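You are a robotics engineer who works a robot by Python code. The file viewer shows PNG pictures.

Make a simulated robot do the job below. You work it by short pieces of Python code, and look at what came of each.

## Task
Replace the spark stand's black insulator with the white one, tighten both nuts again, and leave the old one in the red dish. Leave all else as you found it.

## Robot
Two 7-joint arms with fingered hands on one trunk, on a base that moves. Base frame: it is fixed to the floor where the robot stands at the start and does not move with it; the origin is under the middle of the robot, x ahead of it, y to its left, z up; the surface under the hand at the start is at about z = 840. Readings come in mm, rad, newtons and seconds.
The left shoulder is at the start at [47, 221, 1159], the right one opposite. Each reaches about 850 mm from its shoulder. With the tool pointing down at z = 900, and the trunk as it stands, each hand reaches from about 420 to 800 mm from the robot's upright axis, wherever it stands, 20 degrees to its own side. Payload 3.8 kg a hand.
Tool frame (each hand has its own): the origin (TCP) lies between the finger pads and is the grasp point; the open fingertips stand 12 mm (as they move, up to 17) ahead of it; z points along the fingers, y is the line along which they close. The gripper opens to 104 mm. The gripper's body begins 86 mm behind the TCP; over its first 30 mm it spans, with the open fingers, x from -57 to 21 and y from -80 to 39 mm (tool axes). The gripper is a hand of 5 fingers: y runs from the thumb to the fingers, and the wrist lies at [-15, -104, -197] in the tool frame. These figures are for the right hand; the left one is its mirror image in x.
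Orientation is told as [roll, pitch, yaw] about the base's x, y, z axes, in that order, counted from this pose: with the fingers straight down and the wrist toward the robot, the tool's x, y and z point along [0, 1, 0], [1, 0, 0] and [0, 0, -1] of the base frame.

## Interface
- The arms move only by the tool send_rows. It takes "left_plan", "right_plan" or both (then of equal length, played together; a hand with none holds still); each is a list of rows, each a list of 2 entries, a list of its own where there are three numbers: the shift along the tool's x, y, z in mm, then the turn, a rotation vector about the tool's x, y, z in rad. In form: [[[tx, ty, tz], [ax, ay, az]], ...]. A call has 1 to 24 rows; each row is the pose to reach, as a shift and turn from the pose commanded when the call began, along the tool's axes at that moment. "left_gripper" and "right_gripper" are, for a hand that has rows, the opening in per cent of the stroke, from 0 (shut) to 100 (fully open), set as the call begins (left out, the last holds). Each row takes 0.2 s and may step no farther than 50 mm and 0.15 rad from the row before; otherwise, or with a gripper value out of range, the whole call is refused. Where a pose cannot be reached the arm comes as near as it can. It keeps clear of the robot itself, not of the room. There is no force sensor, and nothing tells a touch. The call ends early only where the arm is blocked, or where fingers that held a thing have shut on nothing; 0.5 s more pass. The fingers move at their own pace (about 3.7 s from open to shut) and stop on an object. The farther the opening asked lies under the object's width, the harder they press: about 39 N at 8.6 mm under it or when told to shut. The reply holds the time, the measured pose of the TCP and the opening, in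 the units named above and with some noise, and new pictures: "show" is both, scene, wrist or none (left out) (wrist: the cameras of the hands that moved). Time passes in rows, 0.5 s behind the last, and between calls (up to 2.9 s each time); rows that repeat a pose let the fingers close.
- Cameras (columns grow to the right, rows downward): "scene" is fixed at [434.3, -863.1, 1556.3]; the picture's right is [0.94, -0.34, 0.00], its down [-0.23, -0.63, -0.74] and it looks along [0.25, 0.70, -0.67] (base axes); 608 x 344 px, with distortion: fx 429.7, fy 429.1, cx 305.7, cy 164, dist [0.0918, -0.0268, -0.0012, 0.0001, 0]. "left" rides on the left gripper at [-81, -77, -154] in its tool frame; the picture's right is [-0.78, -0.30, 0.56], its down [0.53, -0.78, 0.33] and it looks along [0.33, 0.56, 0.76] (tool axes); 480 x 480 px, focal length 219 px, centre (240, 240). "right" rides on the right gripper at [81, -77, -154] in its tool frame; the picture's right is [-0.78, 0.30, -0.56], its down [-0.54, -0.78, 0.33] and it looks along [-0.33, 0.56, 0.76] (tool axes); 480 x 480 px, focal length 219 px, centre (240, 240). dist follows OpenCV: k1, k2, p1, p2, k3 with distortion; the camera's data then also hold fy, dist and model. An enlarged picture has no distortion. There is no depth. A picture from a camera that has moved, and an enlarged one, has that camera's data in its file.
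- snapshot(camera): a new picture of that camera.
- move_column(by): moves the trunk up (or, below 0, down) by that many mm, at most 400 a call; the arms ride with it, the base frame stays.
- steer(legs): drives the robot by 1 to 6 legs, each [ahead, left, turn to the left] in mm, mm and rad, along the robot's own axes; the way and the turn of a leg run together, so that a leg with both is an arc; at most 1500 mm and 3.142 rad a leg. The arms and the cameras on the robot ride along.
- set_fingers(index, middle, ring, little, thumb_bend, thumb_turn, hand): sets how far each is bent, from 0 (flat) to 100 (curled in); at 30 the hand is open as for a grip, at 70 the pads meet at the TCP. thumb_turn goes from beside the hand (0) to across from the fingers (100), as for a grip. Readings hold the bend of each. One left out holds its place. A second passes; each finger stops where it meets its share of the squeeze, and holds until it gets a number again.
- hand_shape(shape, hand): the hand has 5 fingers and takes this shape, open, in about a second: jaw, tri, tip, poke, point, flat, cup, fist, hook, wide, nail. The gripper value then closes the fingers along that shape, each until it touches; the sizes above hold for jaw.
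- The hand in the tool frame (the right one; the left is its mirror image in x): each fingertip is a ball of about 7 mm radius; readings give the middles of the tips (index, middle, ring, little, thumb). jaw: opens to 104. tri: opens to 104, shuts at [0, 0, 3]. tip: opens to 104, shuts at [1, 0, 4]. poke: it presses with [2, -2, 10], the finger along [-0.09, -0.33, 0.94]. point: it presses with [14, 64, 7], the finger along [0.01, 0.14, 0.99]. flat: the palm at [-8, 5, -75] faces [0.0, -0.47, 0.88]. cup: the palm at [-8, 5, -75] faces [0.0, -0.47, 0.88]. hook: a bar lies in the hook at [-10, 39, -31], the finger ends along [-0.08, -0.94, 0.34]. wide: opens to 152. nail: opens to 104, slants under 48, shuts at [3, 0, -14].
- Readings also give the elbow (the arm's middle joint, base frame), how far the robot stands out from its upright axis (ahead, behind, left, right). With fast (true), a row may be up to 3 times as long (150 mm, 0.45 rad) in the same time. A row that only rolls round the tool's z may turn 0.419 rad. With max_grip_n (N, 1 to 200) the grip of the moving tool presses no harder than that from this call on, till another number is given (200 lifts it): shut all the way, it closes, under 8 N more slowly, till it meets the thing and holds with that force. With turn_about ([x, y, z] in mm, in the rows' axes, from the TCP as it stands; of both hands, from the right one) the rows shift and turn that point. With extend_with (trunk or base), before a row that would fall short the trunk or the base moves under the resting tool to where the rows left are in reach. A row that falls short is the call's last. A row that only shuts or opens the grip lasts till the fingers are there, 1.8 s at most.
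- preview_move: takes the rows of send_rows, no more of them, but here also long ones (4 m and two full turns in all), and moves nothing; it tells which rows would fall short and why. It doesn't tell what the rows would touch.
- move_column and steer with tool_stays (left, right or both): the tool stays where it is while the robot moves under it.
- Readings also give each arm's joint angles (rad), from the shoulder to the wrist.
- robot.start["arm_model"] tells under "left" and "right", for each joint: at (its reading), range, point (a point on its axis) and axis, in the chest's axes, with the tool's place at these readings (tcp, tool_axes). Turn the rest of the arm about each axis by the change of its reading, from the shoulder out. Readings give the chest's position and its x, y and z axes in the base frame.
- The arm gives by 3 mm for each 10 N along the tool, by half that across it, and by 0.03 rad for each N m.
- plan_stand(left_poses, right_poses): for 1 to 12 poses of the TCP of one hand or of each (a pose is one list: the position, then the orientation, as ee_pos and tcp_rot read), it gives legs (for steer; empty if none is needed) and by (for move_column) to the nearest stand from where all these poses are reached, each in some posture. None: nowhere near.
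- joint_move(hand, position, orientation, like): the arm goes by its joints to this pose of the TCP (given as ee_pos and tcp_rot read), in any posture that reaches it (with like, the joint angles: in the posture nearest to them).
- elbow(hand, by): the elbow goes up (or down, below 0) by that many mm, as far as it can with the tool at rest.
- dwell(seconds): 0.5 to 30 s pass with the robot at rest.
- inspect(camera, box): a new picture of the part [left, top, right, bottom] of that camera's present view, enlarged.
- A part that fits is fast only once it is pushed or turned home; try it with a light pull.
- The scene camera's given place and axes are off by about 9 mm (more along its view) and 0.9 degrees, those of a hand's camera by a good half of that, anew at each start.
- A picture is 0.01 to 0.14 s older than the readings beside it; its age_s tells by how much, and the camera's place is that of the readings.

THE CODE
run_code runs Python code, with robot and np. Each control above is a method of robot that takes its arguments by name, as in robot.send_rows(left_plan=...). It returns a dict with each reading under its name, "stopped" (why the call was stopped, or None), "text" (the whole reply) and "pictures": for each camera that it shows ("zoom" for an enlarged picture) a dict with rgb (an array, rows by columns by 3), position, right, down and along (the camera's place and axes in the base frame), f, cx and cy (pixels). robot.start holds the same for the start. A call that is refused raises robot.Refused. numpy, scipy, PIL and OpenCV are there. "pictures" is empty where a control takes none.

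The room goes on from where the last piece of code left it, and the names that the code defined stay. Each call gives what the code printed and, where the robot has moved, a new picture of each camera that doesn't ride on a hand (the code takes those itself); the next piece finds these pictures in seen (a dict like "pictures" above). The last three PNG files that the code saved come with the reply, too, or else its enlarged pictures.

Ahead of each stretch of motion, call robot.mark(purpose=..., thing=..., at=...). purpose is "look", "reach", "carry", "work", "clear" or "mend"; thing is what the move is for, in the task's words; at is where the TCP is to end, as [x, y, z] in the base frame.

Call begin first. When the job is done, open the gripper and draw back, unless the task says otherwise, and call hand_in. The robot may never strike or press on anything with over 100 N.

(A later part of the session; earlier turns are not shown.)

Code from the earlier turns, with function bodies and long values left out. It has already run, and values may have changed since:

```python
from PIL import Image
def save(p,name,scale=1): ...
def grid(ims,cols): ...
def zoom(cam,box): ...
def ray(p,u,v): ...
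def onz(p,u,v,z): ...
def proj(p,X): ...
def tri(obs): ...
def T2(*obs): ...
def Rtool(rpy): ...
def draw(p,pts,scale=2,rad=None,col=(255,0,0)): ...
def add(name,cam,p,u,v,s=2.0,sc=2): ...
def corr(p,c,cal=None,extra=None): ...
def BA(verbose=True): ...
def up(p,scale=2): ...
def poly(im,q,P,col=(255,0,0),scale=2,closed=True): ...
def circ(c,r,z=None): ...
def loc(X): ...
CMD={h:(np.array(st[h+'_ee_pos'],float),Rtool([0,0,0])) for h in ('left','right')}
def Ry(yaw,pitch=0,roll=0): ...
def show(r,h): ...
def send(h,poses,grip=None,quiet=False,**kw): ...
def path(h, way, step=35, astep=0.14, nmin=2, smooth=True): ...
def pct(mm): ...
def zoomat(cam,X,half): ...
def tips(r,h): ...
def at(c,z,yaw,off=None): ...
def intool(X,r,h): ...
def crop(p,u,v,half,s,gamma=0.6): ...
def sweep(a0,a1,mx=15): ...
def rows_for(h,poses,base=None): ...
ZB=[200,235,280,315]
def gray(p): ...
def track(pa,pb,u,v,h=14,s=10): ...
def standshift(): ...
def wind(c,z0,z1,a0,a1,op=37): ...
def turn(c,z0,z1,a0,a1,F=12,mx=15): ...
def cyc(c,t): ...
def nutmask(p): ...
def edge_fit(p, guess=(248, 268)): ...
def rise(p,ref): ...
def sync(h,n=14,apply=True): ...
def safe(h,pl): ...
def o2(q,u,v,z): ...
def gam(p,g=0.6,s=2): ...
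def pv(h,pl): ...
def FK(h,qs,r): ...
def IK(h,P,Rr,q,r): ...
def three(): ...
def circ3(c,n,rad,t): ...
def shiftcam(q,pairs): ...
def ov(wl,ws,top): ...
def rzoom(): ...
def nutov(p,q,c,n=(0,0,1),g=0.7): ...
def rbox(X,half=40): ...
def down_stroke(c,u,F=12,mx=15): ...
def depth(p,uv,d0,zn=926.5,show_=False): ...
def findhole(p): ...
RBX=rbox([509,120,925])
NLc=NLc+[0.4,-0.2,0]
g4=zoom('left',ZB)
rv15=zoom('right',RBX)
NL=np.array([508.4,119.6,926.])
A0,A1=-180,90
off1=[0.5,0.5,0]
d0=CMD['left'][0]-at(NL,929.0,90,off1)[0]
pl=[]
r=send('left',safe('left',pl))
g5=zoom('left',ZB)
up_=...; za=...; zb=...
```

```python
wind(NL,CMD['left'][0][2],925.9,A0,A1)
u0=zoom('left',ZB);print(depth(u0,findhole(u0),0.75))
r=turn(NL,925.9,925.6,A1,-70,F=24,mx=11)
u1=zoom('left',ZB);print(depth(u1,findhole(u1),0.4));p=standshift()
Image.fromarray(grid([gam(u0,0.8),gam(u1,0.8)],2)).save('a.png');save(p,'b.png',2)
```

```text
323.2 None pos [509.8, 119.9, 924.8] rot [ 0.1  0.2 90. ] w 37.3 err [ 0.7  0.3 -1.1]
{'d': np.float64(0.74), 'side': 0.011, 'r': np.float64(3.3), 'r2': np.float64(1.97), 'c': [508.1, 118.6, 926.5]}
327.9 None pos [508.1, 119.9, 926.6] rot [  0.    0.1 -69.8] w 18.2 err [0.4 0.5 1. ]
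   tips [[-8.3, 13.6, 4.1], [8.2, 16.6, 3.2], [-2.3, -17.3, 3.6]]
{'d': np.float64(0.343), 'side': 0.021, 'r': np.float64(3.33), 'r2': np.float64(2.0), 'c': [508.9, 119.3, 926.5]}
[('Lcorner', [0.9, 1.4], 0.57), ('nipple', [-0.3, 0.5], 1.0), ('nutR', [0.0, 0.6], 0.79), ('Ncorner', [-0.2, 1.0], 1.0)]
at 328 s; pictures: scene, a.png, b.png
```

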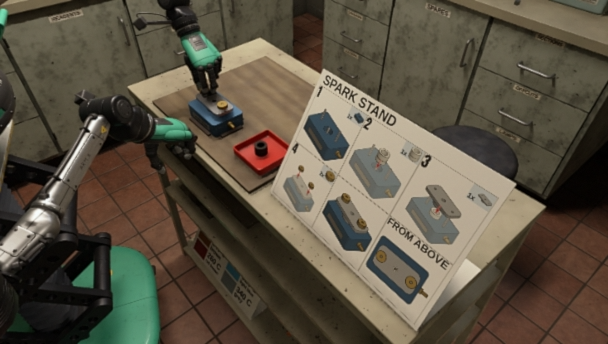

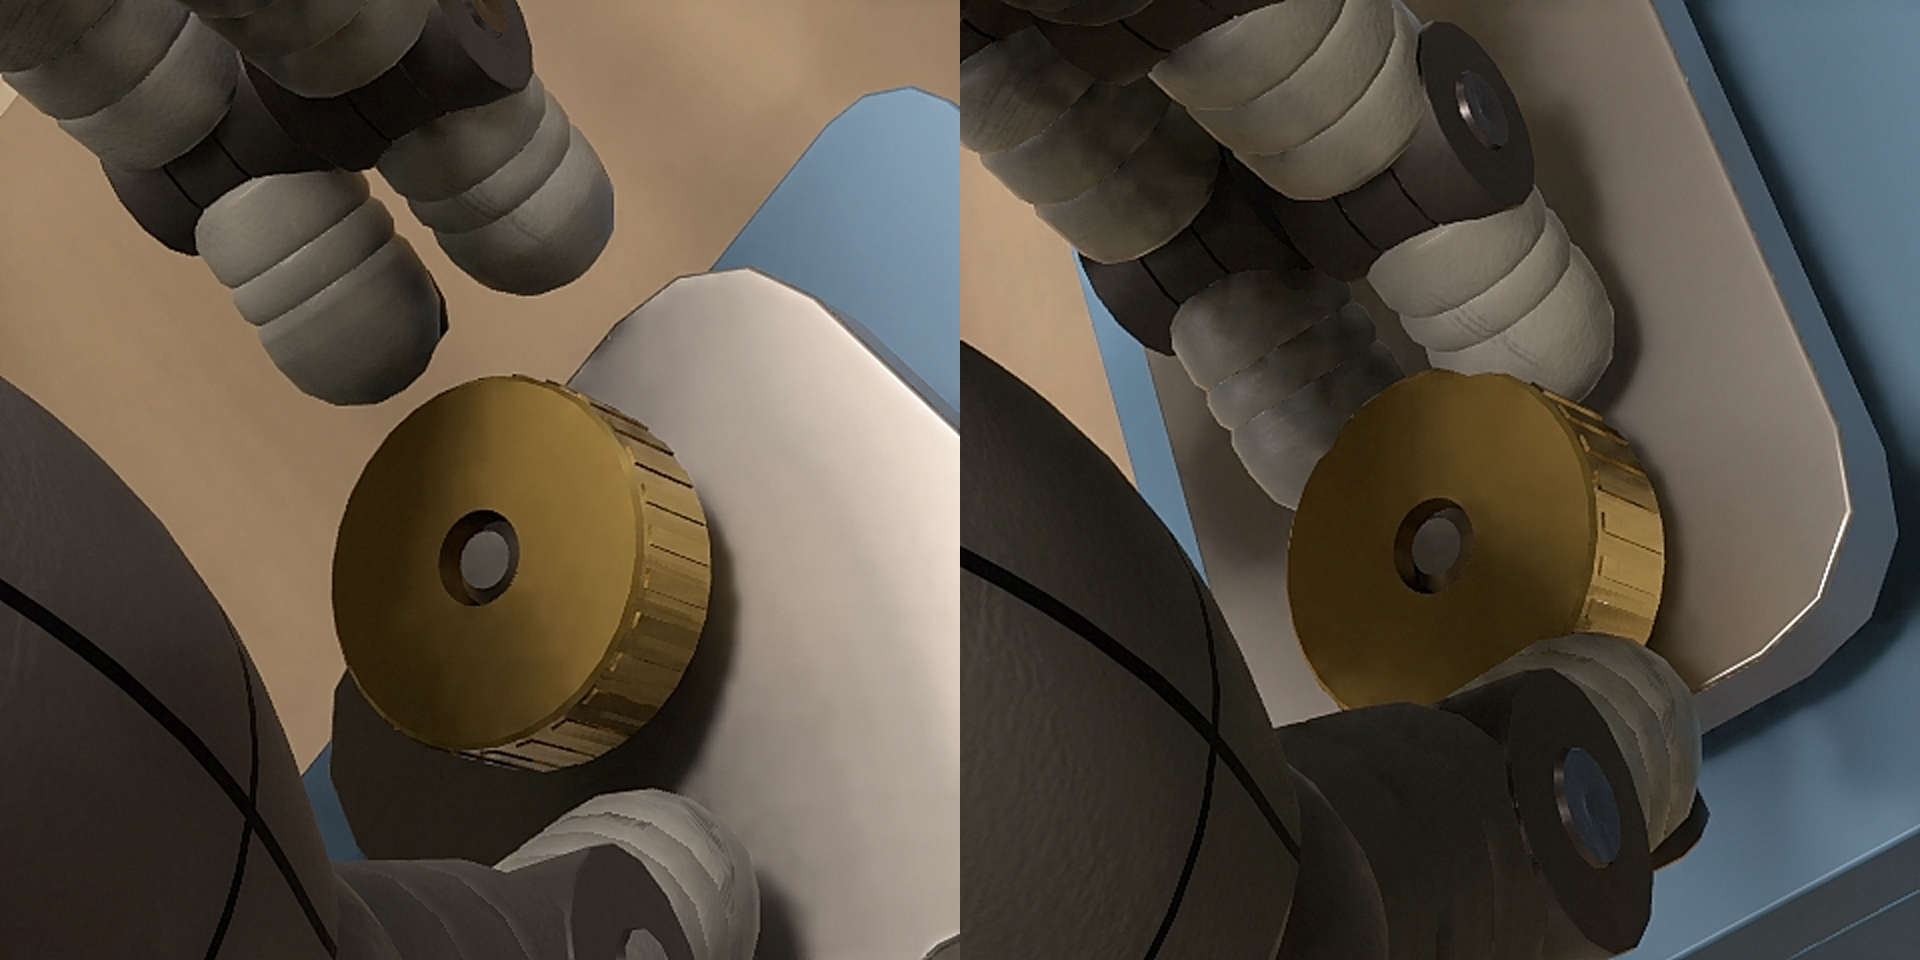

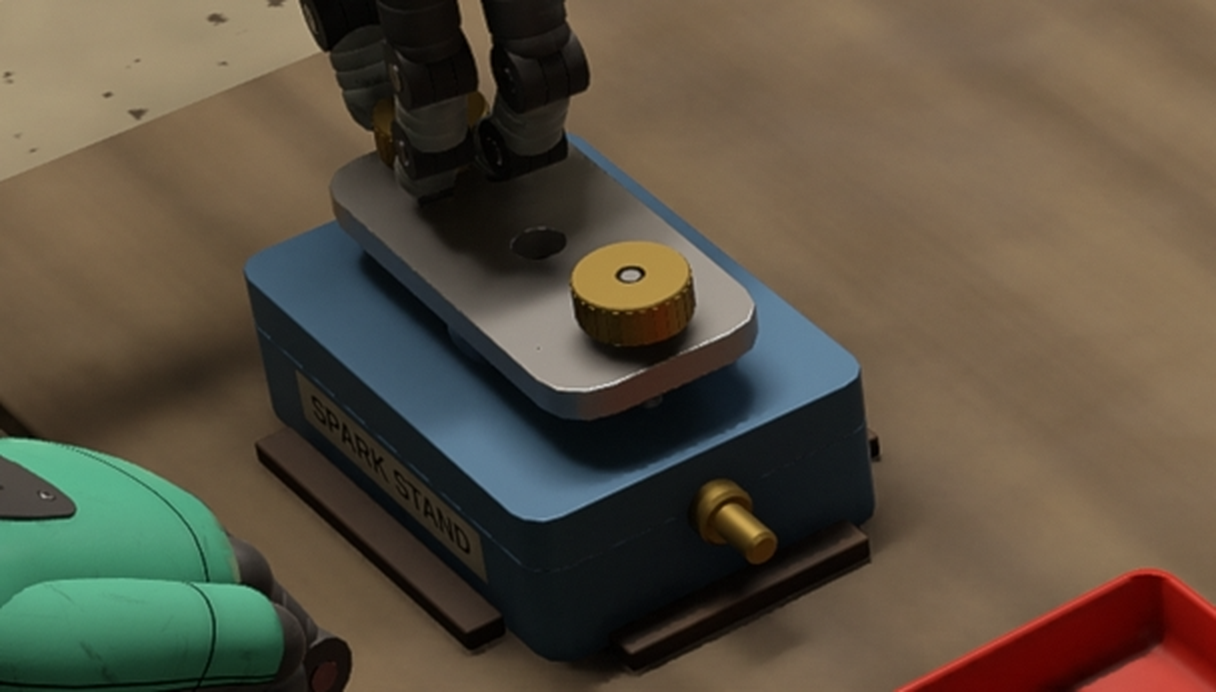

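```python
r=send('left',[at(NL,925.6,a) for a in (-74,-80,-86,-92,-98,-104,-108,-110)]);print(r['left_fingertips'])
u2=zoom('left',ZB);print(depth(u2,findhole(u2),0.3));p=standshift()
Image.fromarray(grid([gam(u1,0.8),gam(u2,0.8)],2)).save('a.png');save(p,'b.png',2)
```

```text
329.8 None pos [505.2, 122.4, 926.3] rot [  -0.3   -0.2 -109.7] w 18.1 err [-2.5  2.6  0.7]
[[-9.2, 12.4, 2.5], [8.2, 16.6, 3.2], [24.9, -4.1, -65.5], [36.8, -6.2, -71.5], [-2.5, -16.0, 2.0]]
{'d': np.float64(0.273), 'side': 0.007, 'r': np.float64(3.31), 'r2': np.float64(1.99), 'c': [507.6, 120.0, 926.5]}
[('Lcorner', [0.8, 1.6], 0.88), ('nipple', [-0.4, 0.3], 1.0), ('nutR', [-0.0, 0.4], 0.8), ('Ncorner', [-0.3, 0.8], 1.0)]
at 330 s; pictures: scene, a.png, b.png
```

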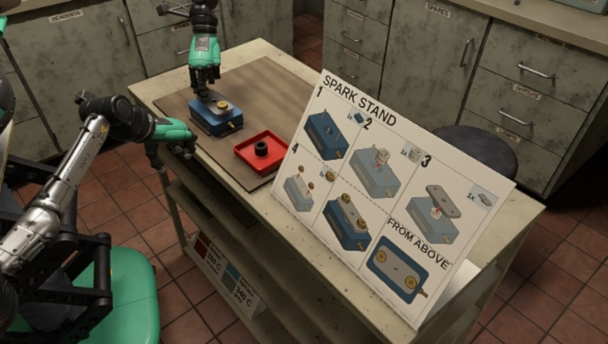

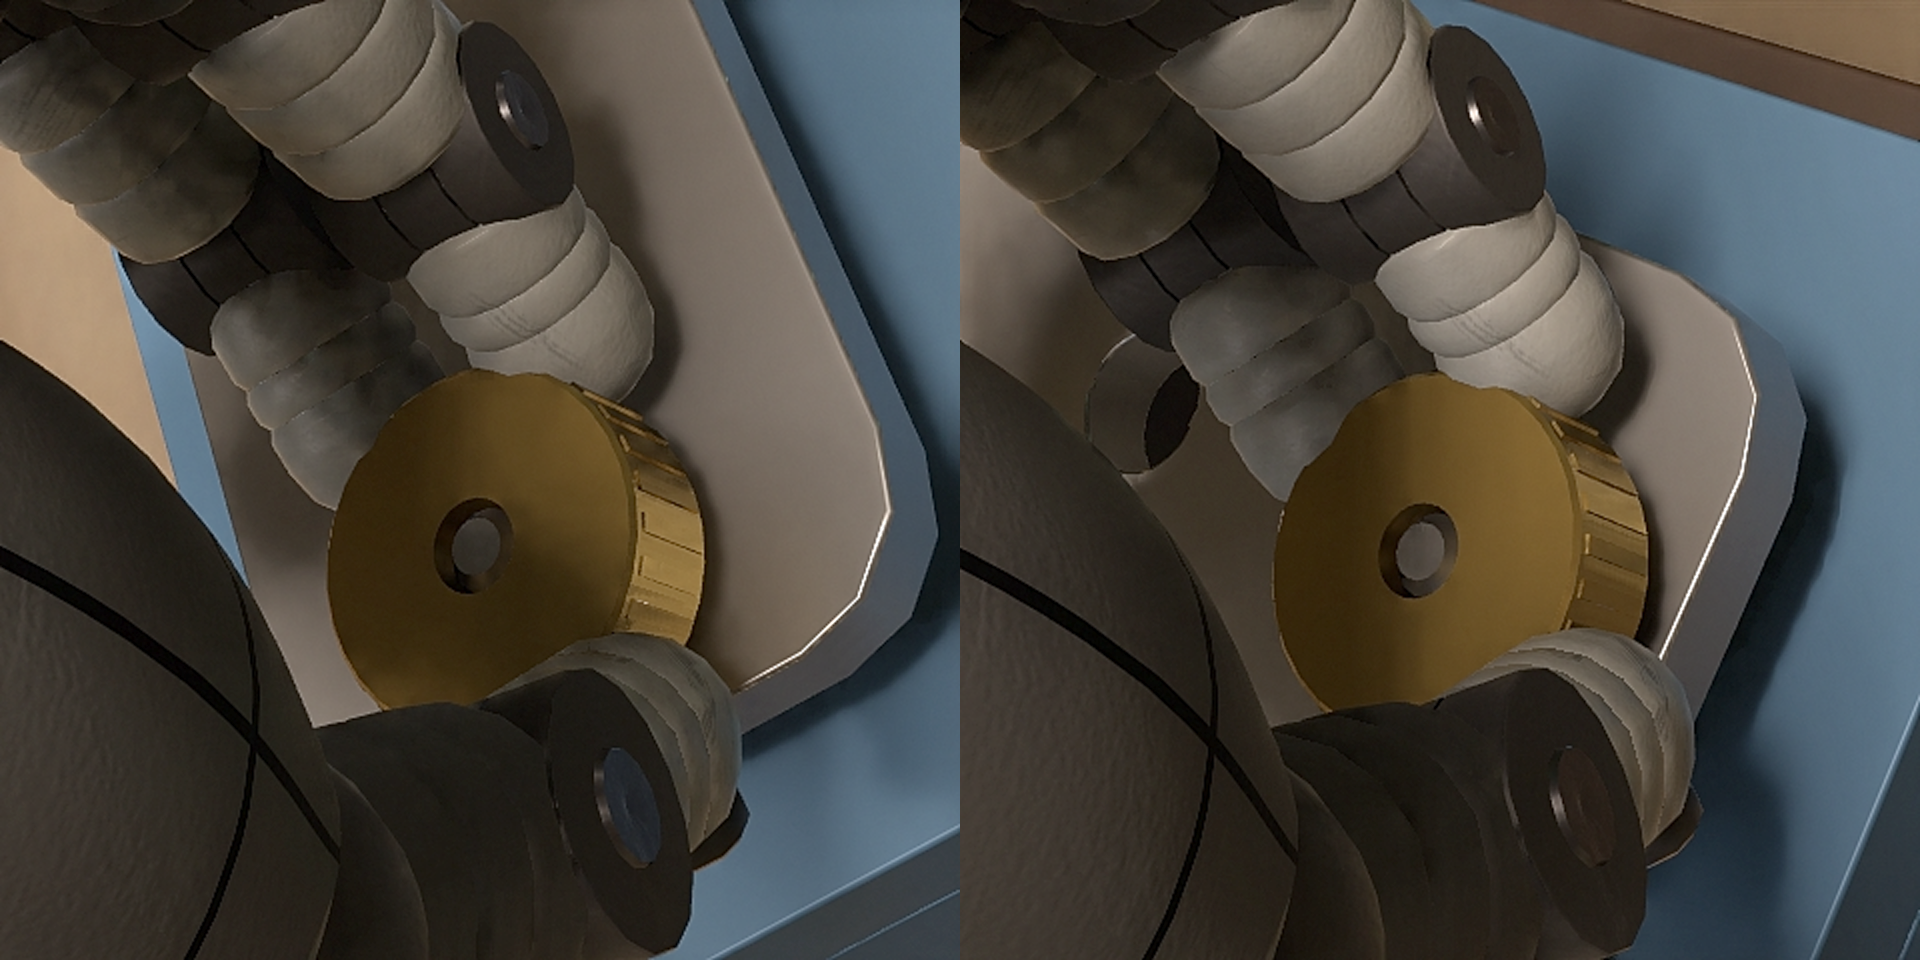

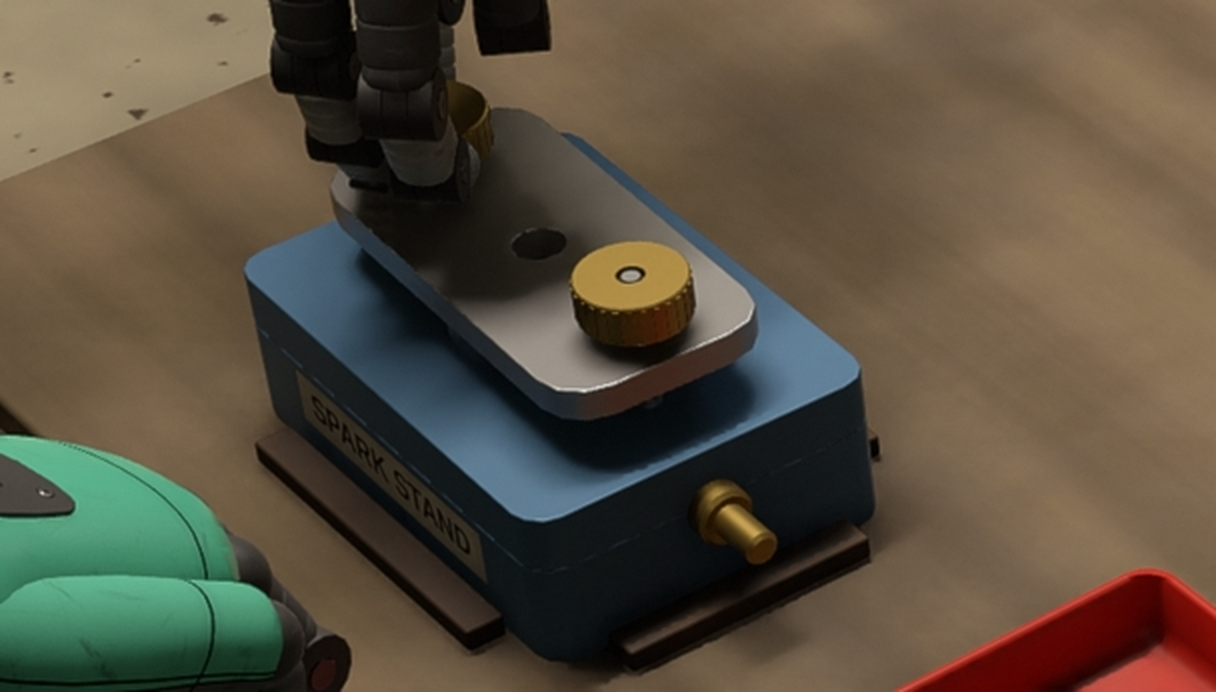

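```python
r=send('left',[at(NL,925.6,a) for a in (-114,-120,-126,-132,-137,-140)]);print(r['left_fingertips'])
u3=zoom('left',ZB);print(depth(u3,findhole(u3),0.27));p=standshift()
Image.fromarray(grid([gam(u2,0.8),gam(u3,0.8)],2)).save('a.png')
```

```text
331.5 None pos [505.1, 124.7, 924.0] rot [  -0.2   -0.3 -139.5] w 18.5 err [-2.9  4.6 -1.6]
[[-7.8, 10.3, 1.8], [8.9, 17.2, 3.2], [24.9, -4.1, -65.5], [36.8, -6.2, -71.5], [-0.8, -14.4, 2.0]]
{'d': np.float64(0.24), 'side': 0.007, 'r': np.float64(3.31), 'r2': np.float64(1.98), 'c': [509.8, 119.6, 926.5]}
[('Lcorner', [1.3, 0.8], 0.88), ('nipple', [-0.3, -0.7], 1.0), ('nutR', [0.2, -0.7], 0.8), ('Ncorner', [-0.1, -0.1], 1.0)]
at 332 s; pictures: scene, a.png
```

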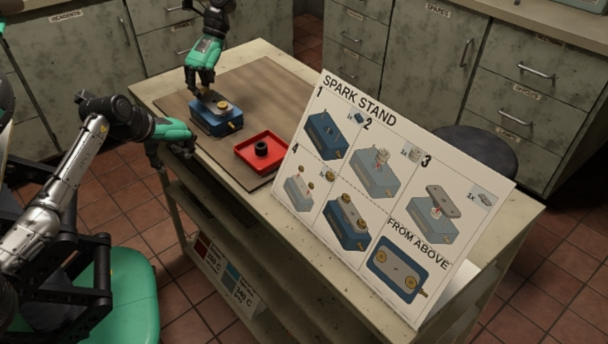

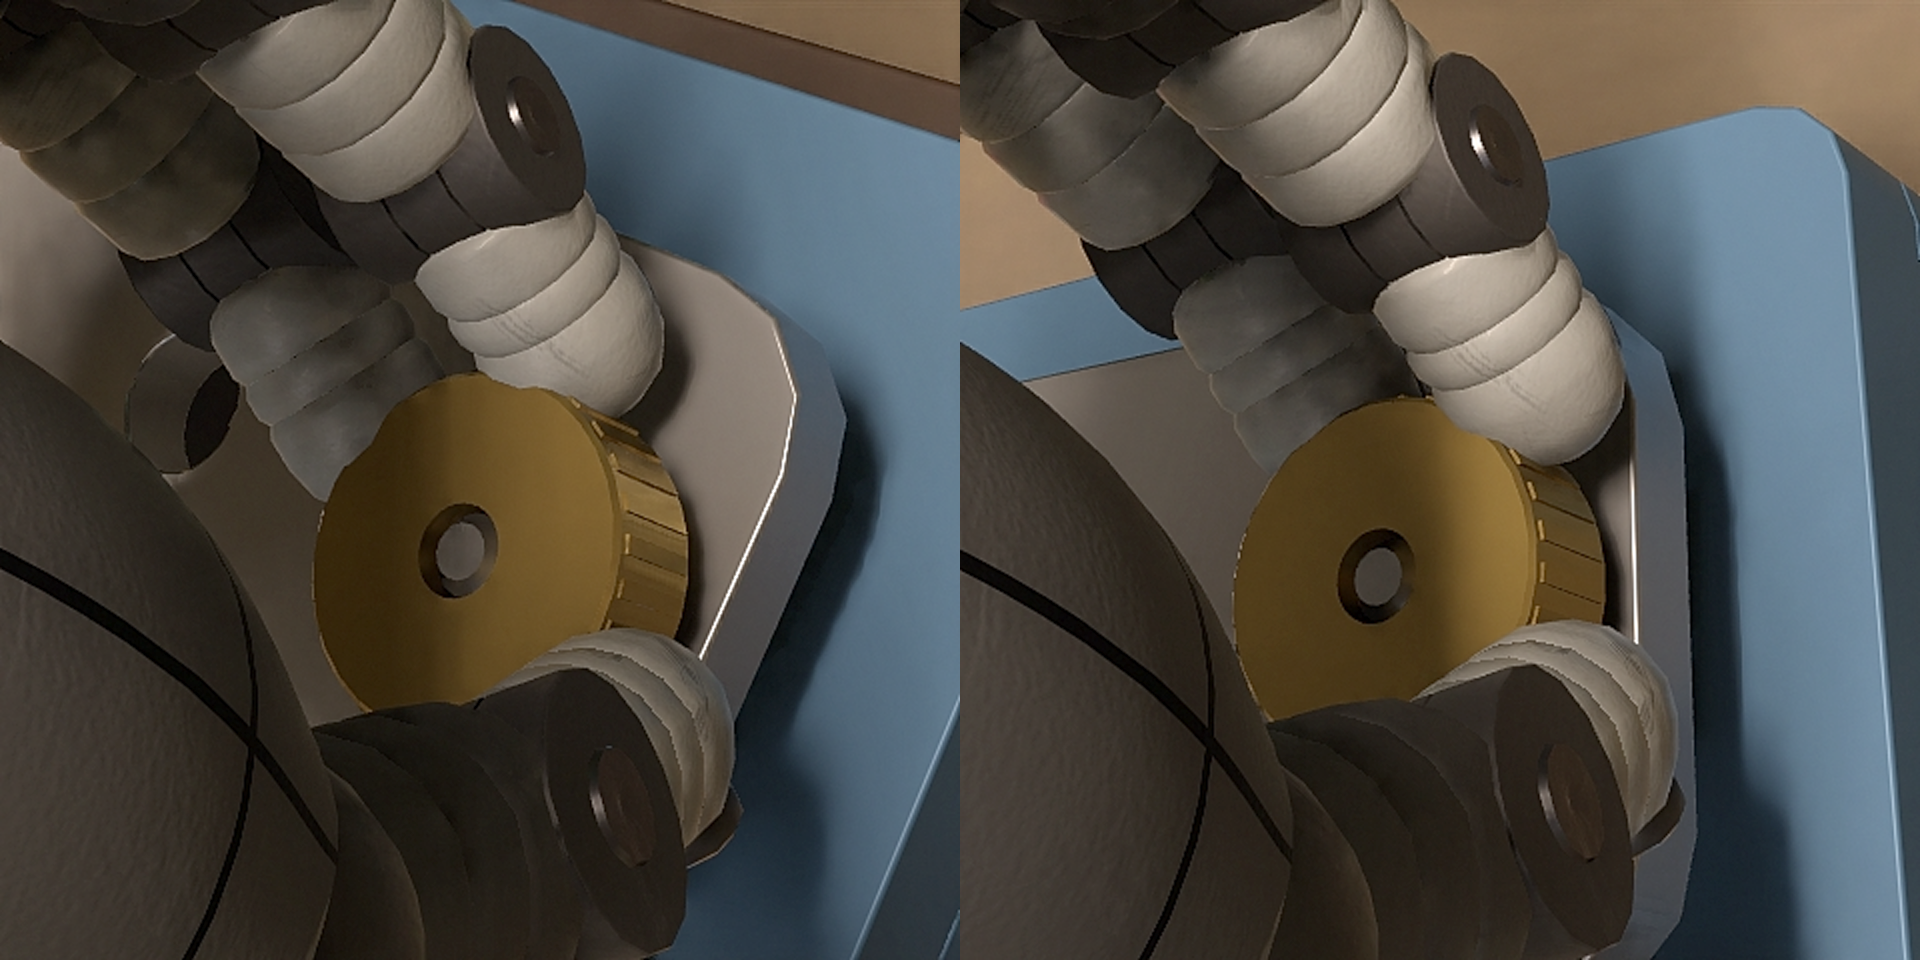

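```python
robot.mark(purpose='clear',thing='left nut',at=[508.4,119.6,950.])
r=send('left',[CMD['left']],grip=pct(42))
u4=zoom('left',ZB);print('left nut',depth(u4,findhole(u4),0.27))
NR=np.array([539.3,41.2,926.])
robot.mark(purpose='reach',thing='right nut',at=[539.3,41.2,926.])
pl=path('left',[at(NL,946,-134),at([524,80],956,-105),at(NR,947,-76),at(NR,932,-70)],step=22,astep=0.148)+[at(NR,925.9,-70)]
r=send('left',safe('left',pl))
v0=zoom('left',ZB);print('right nut',findhole(v0),depth(v0,findhole(v0),0.27))
robot.mark(purpose='work',thing='right nut',at=[539.3,41.2,926.])
r=turn(NR,925.9,925.6,-70,-115,F=24,mx=6)
v1=zoom('left',ZB);print(findhole(v1),depth(v1,findhole(v1),0.25))
Image.fromarray(grid([gam(v0,0.8),gam(v1,0.8)],2)).save('a.png');p=standshift();save(p,'b.png',2)
```

```text
333.2 None pos [507.7, 120.4, 925.2] rot [ 0.000e+00 -1.000e-01 -1.396e+02] w 42.4 err [-0.3  0.3 -0.4]
left nut {'d': np.float64(0.397), 'side': 0.003, 'r': np.float64(3.29), 'r2': np.float64(1.97), 'c': [510.2, 119.9, 926.5]}
335.8 None pos [538.2, 40.8, 925.5] rot [  0.1  -0.1 -70. ] w 42.4 err [-0.4 -0.2 -0.4]
right nut (np.int64(487), np.int64(537)) {'d': np.float64(0.423), 'side': 0.003, 'r': np.float64(3.32), 'r2': np.float64(1.98), 'c': [538.0, 41.4, 926.5]}
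338.9 None pos [539.8, 41.2, 926.5] rot [   0.2   -0.4 -114.5] w 18.3 err [ 1.1 -0.3  0.9]
   tips [[-8.5, 15.9, 4.6], [10.0, 13.7, 4.4], [-1.8, -17.8, 2.0]]
(np.int64(505), np.int64(521)) {'d': np.float64(0.289), 'side': 0.001, 'r': np.float64(3.34), 'r2': np.float64(2.01), 'c': [539.3, 40.4, 926.5]}
[('Lcorner', [1.1, 1.3], 0.7), ('nipple', [0.2, -2.3], 0.77), ('nutR', [-5.1, -6.1], 0.27), ('Ncorner', [-1.1, 0.4], 0.98)]
at 339 s; pictures: scene, a.png, b.png
```

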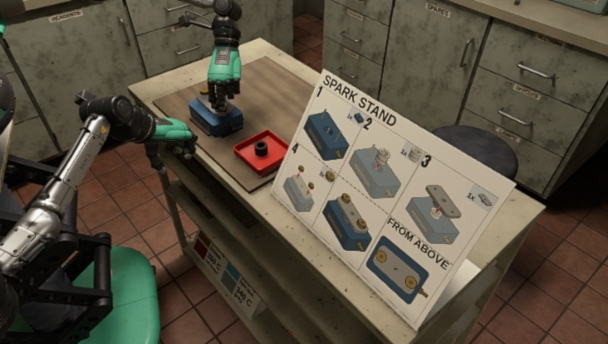

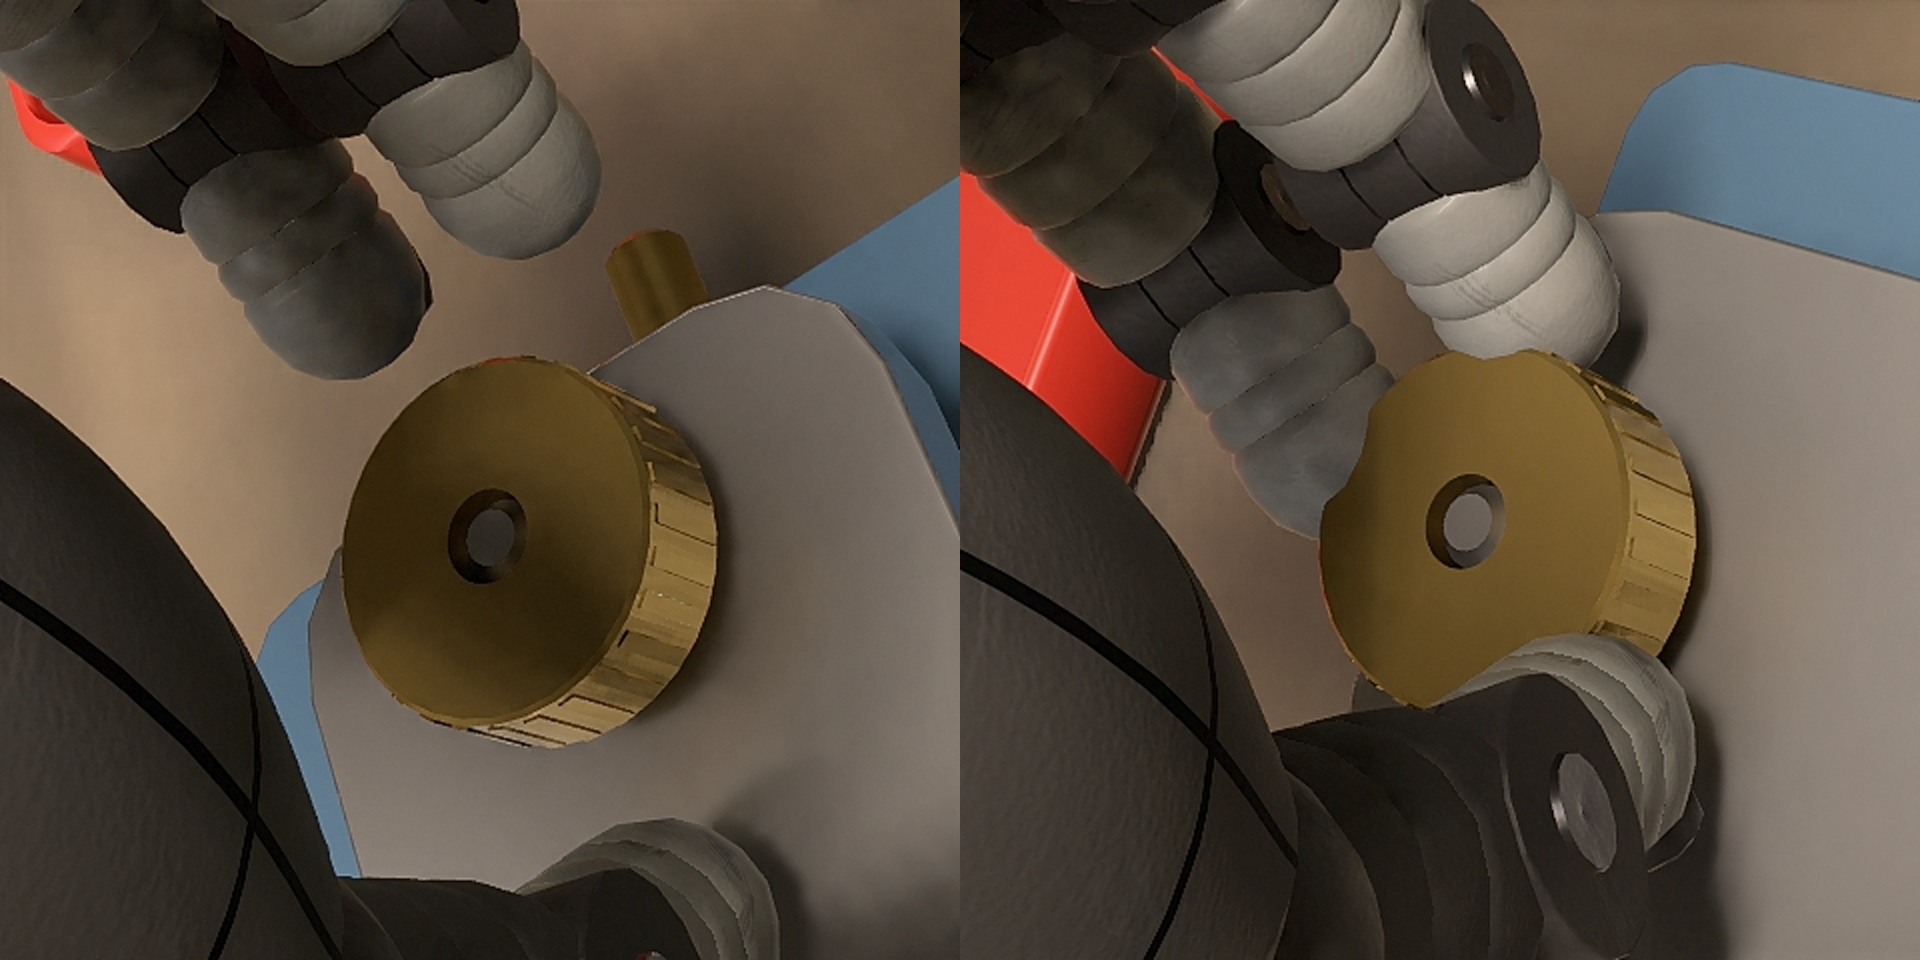

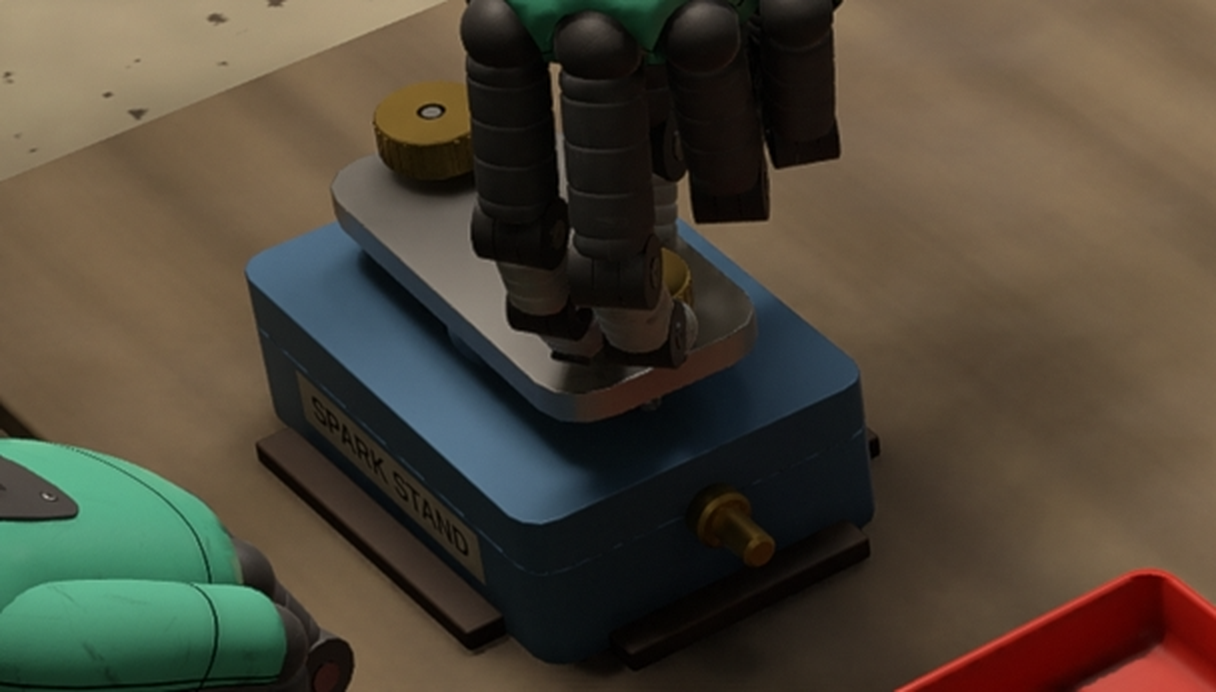

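```python
print(CMD)
p=zoom('left',ZB)
save(p,'a.png',1)
p2=zoom('scene',[170,60,310,190])
save(p2,'b.png',1)
```

```text
{'left': (array([538.66558455,  41.49583278, 925.6       ]), array([[ 0.90630779, -0.42261826,  0.        ],
       [-0.42261826, -0.90630779,  0.        ],
       [ 0.        ,  0.        , -1.        ]])), 'right': (array([ 400., -135.,  925.]), array([[-0.57357644,  0.81915204,  0.        ],
       [ 0.81915204,  0.57357644,  0.        ],
       [ 0.        ,  0.        , -1.        ]]))}
at 339 s; pictures: a.png, b.png
```

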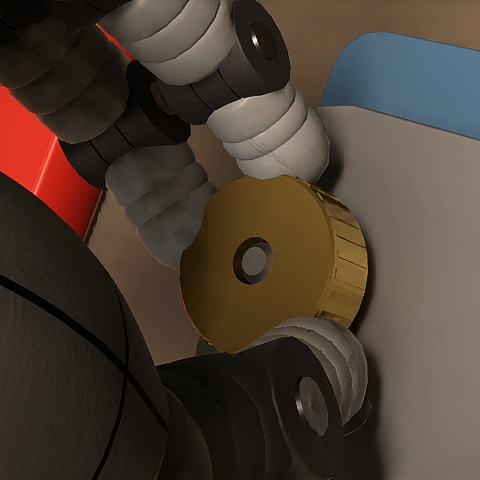

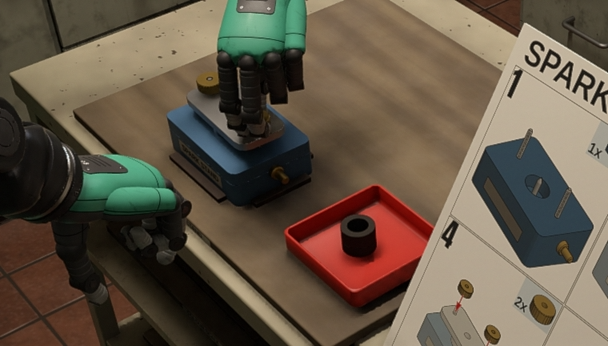

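```python
robot.mark(purpose='work',thing='right nut',at=[float(x) for x in at(NR,925.6,-133)[0]])
send('left',safe('left',[at(NR,925.6,a) for a in (-121,-127,-133)]))
p=zoom('left',ZB);print(depth(p,findhole(p),0.3));save(p,'a.png',1)
robot.mark(purpose='clear',thing='right nut',at=[450,230,1000])
send('left',[CMD['left']],grip=pct(42))
p=zoom('left',ZB);print(depth(p,findhole(p),0.4));save(p,'b.png',1)
```

```text
340.0 None pos [539.9, 38.1, 925.8] rot [ 0.00e+00 -1.00e-01 -1.33e+02] w 15.4 err [ 1.1 -3.6  0.2]
{'d': np.float64(0.263), 'side': 0.007, 'r': np.float64(3.33), 'r2': np.float64(2.01), 'c': [539.9, 41.4, 926.5]}
341.0 None pos [540.5, 42.4, 926.1] rot [-1.00e-01 -1.00e-01 -1.33e+02] w 43.9 err [1.7 0.7 0.5]
{'d': np.float64(0.414), 'side': 0.006, 'r': np.float64(3.33), 'r2': np.float64(2.0), 'c': [538.8, 41.8, 926.5]}
at 341 s; pictures: scene, a.png, b.png
```

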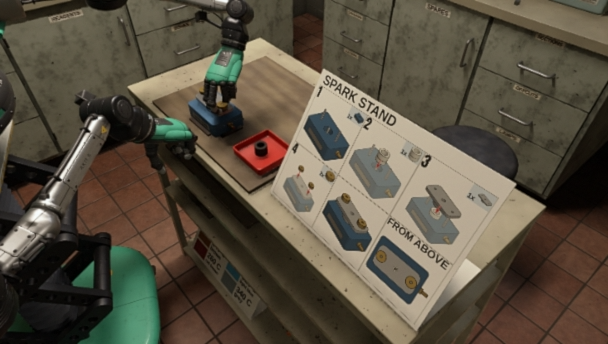

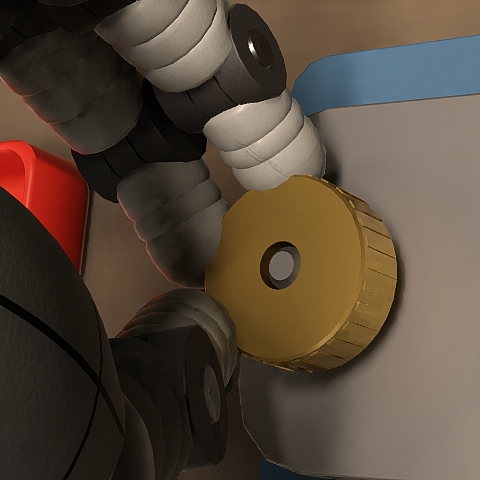

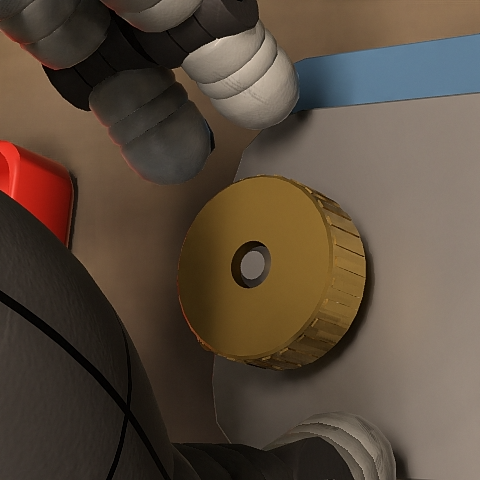

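```python
end=at((440,210),1000,-40)
robot.mark(purpose='clear',thing='right nut',at=[float(x) for x in end[0]])
pl=path('left',[at(NR,965,-133),at((520,70),995,-115),end],step=30,astep=0.148)
print(len(pl))
send('left',safe('left',pl),grip=pct(70))
p=robot.snapshot(camera='left')['pictures']['left'];save(p,'a.png',2)
p2=zoom('scene',[170,60,310,190]);save(p2,'b.png',2)
```

```text
14
344.3 None pos [440.6, 213.0, 1001.2] rot [ -0.2  -0.4 -40. ] w 68.0 err [1.  3.5 1.2]
at 344 s; pictures: scene, a.png, b.png
```

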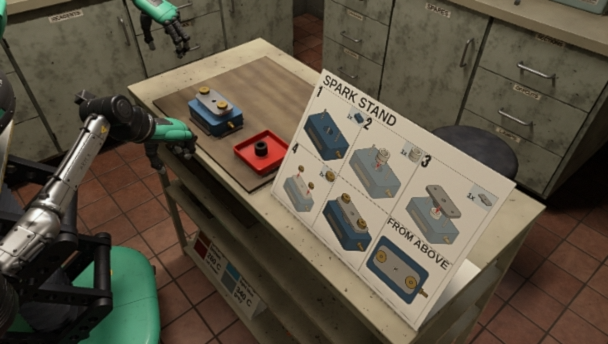

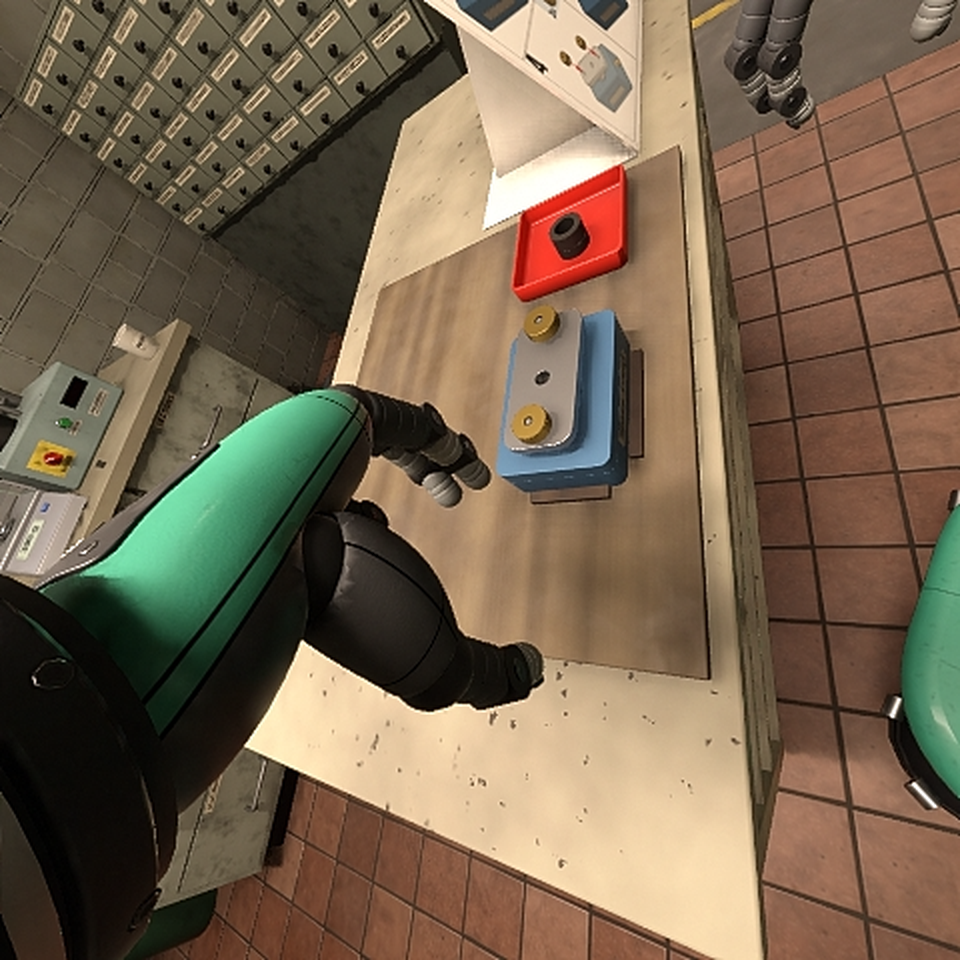

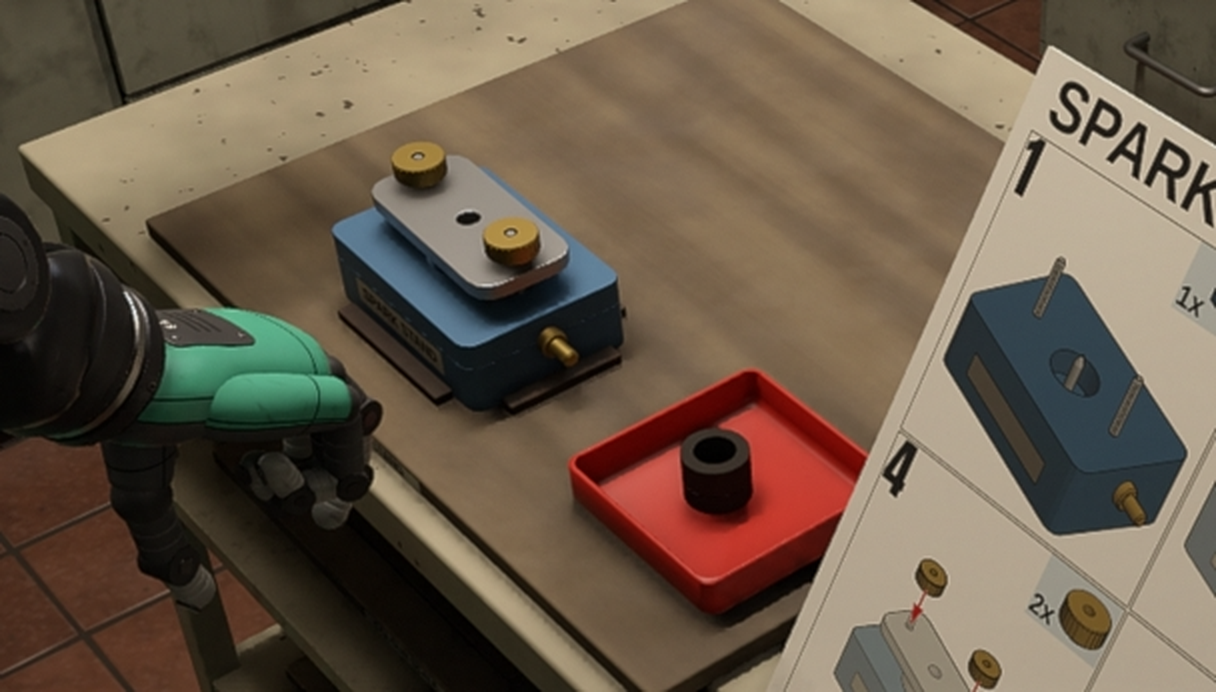

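```python
from PIL import Image
s0=np.asarray(robot.start['pictures']['scene']['rgb']);s1=np.asarray(robot.snapshot(camera='scene')['pictures']['scene']['rgb'])
Image.fromarray(np.vstack([s0,s1]).astype('uint8')).resize((1216,1376),Image.LANCZOS).save('a.png')
try:
    p=zoomat('right',np.array([524,80,905.]),55);save(p,'b.png',2)
except Exception as e: print(e)
p=zoomat('left',np.array([524,80,910.]),50);save(p,'c.png',2)
```

```text
at 344 s; pictures: a.png, b.png, c.png
```

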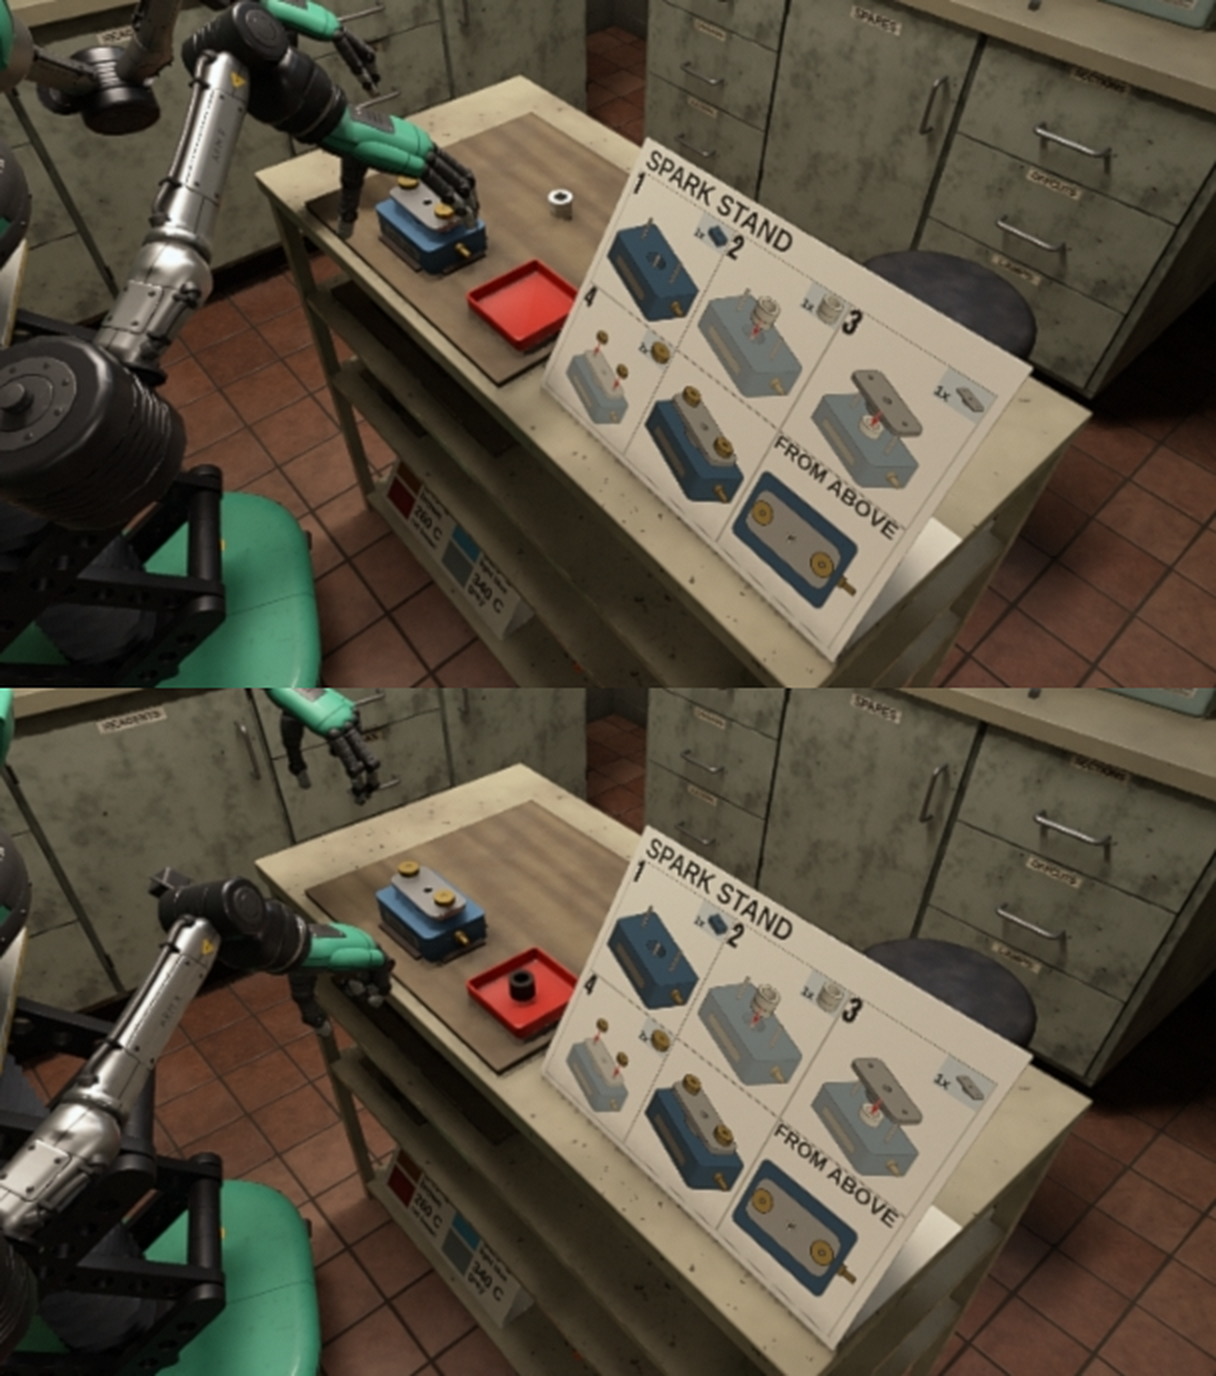

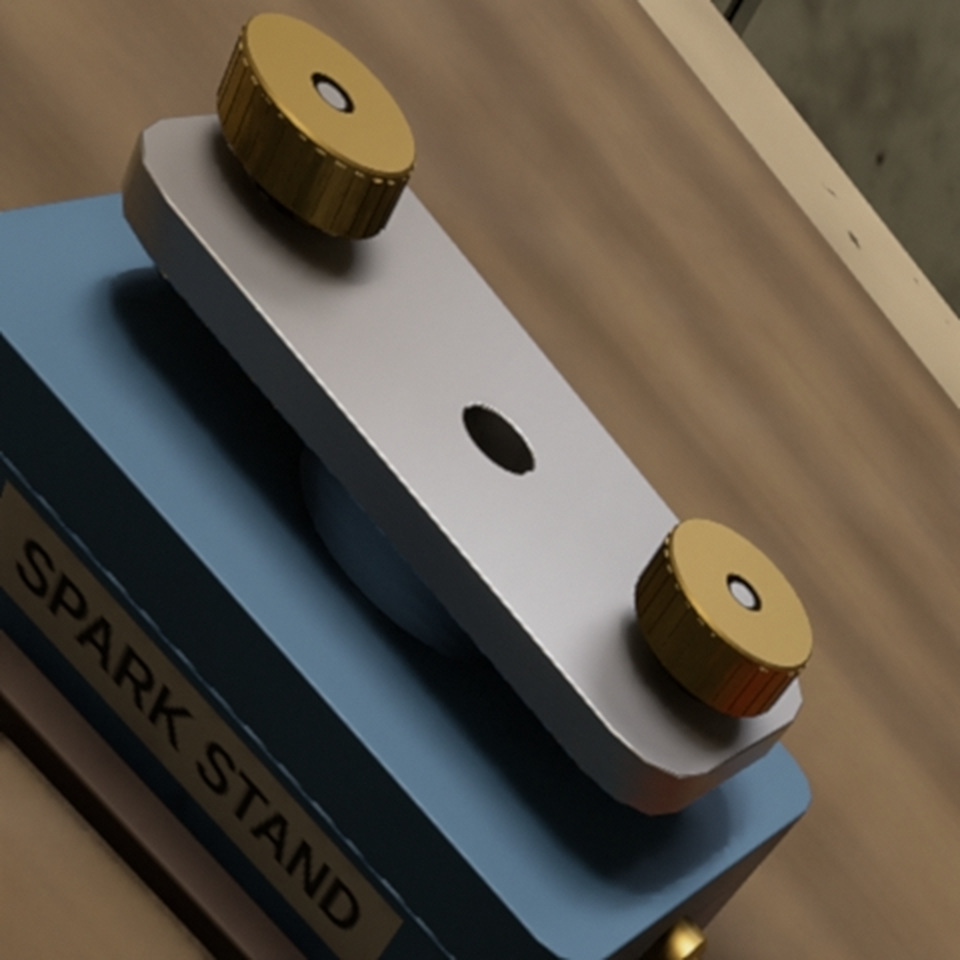

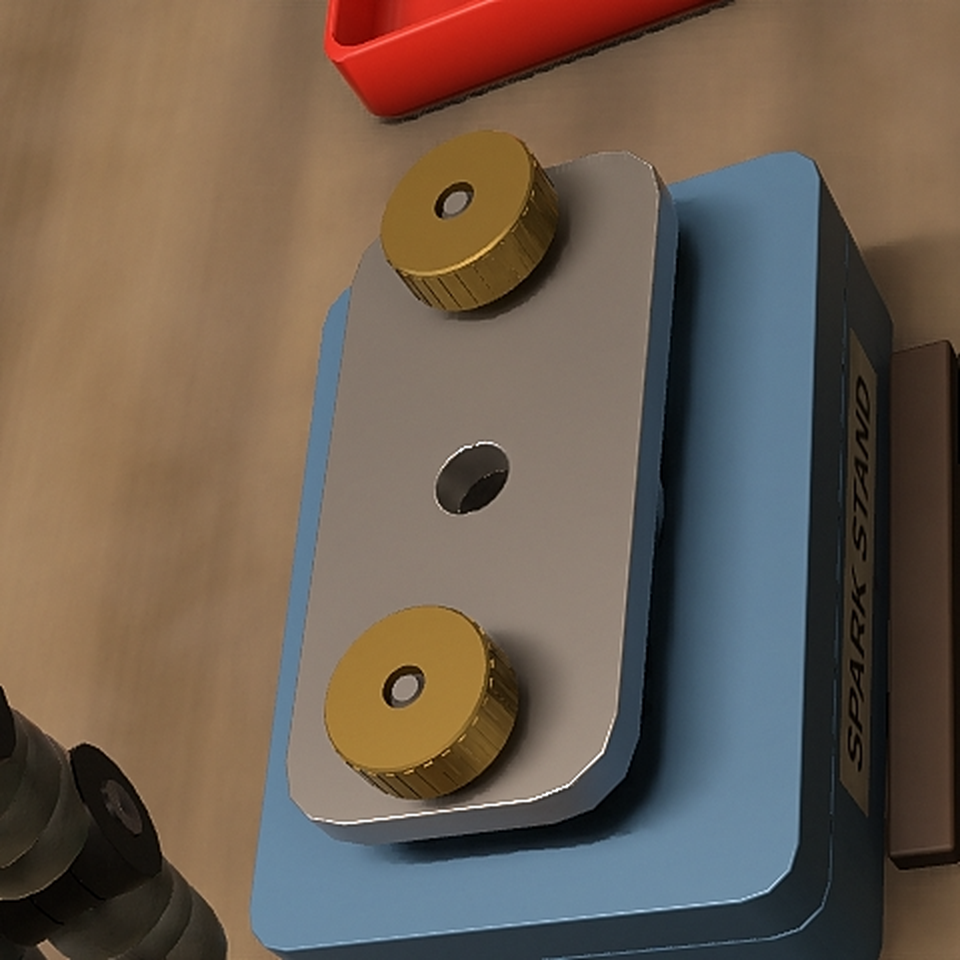

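Request:
hand_in()

```text
Handed in.
```

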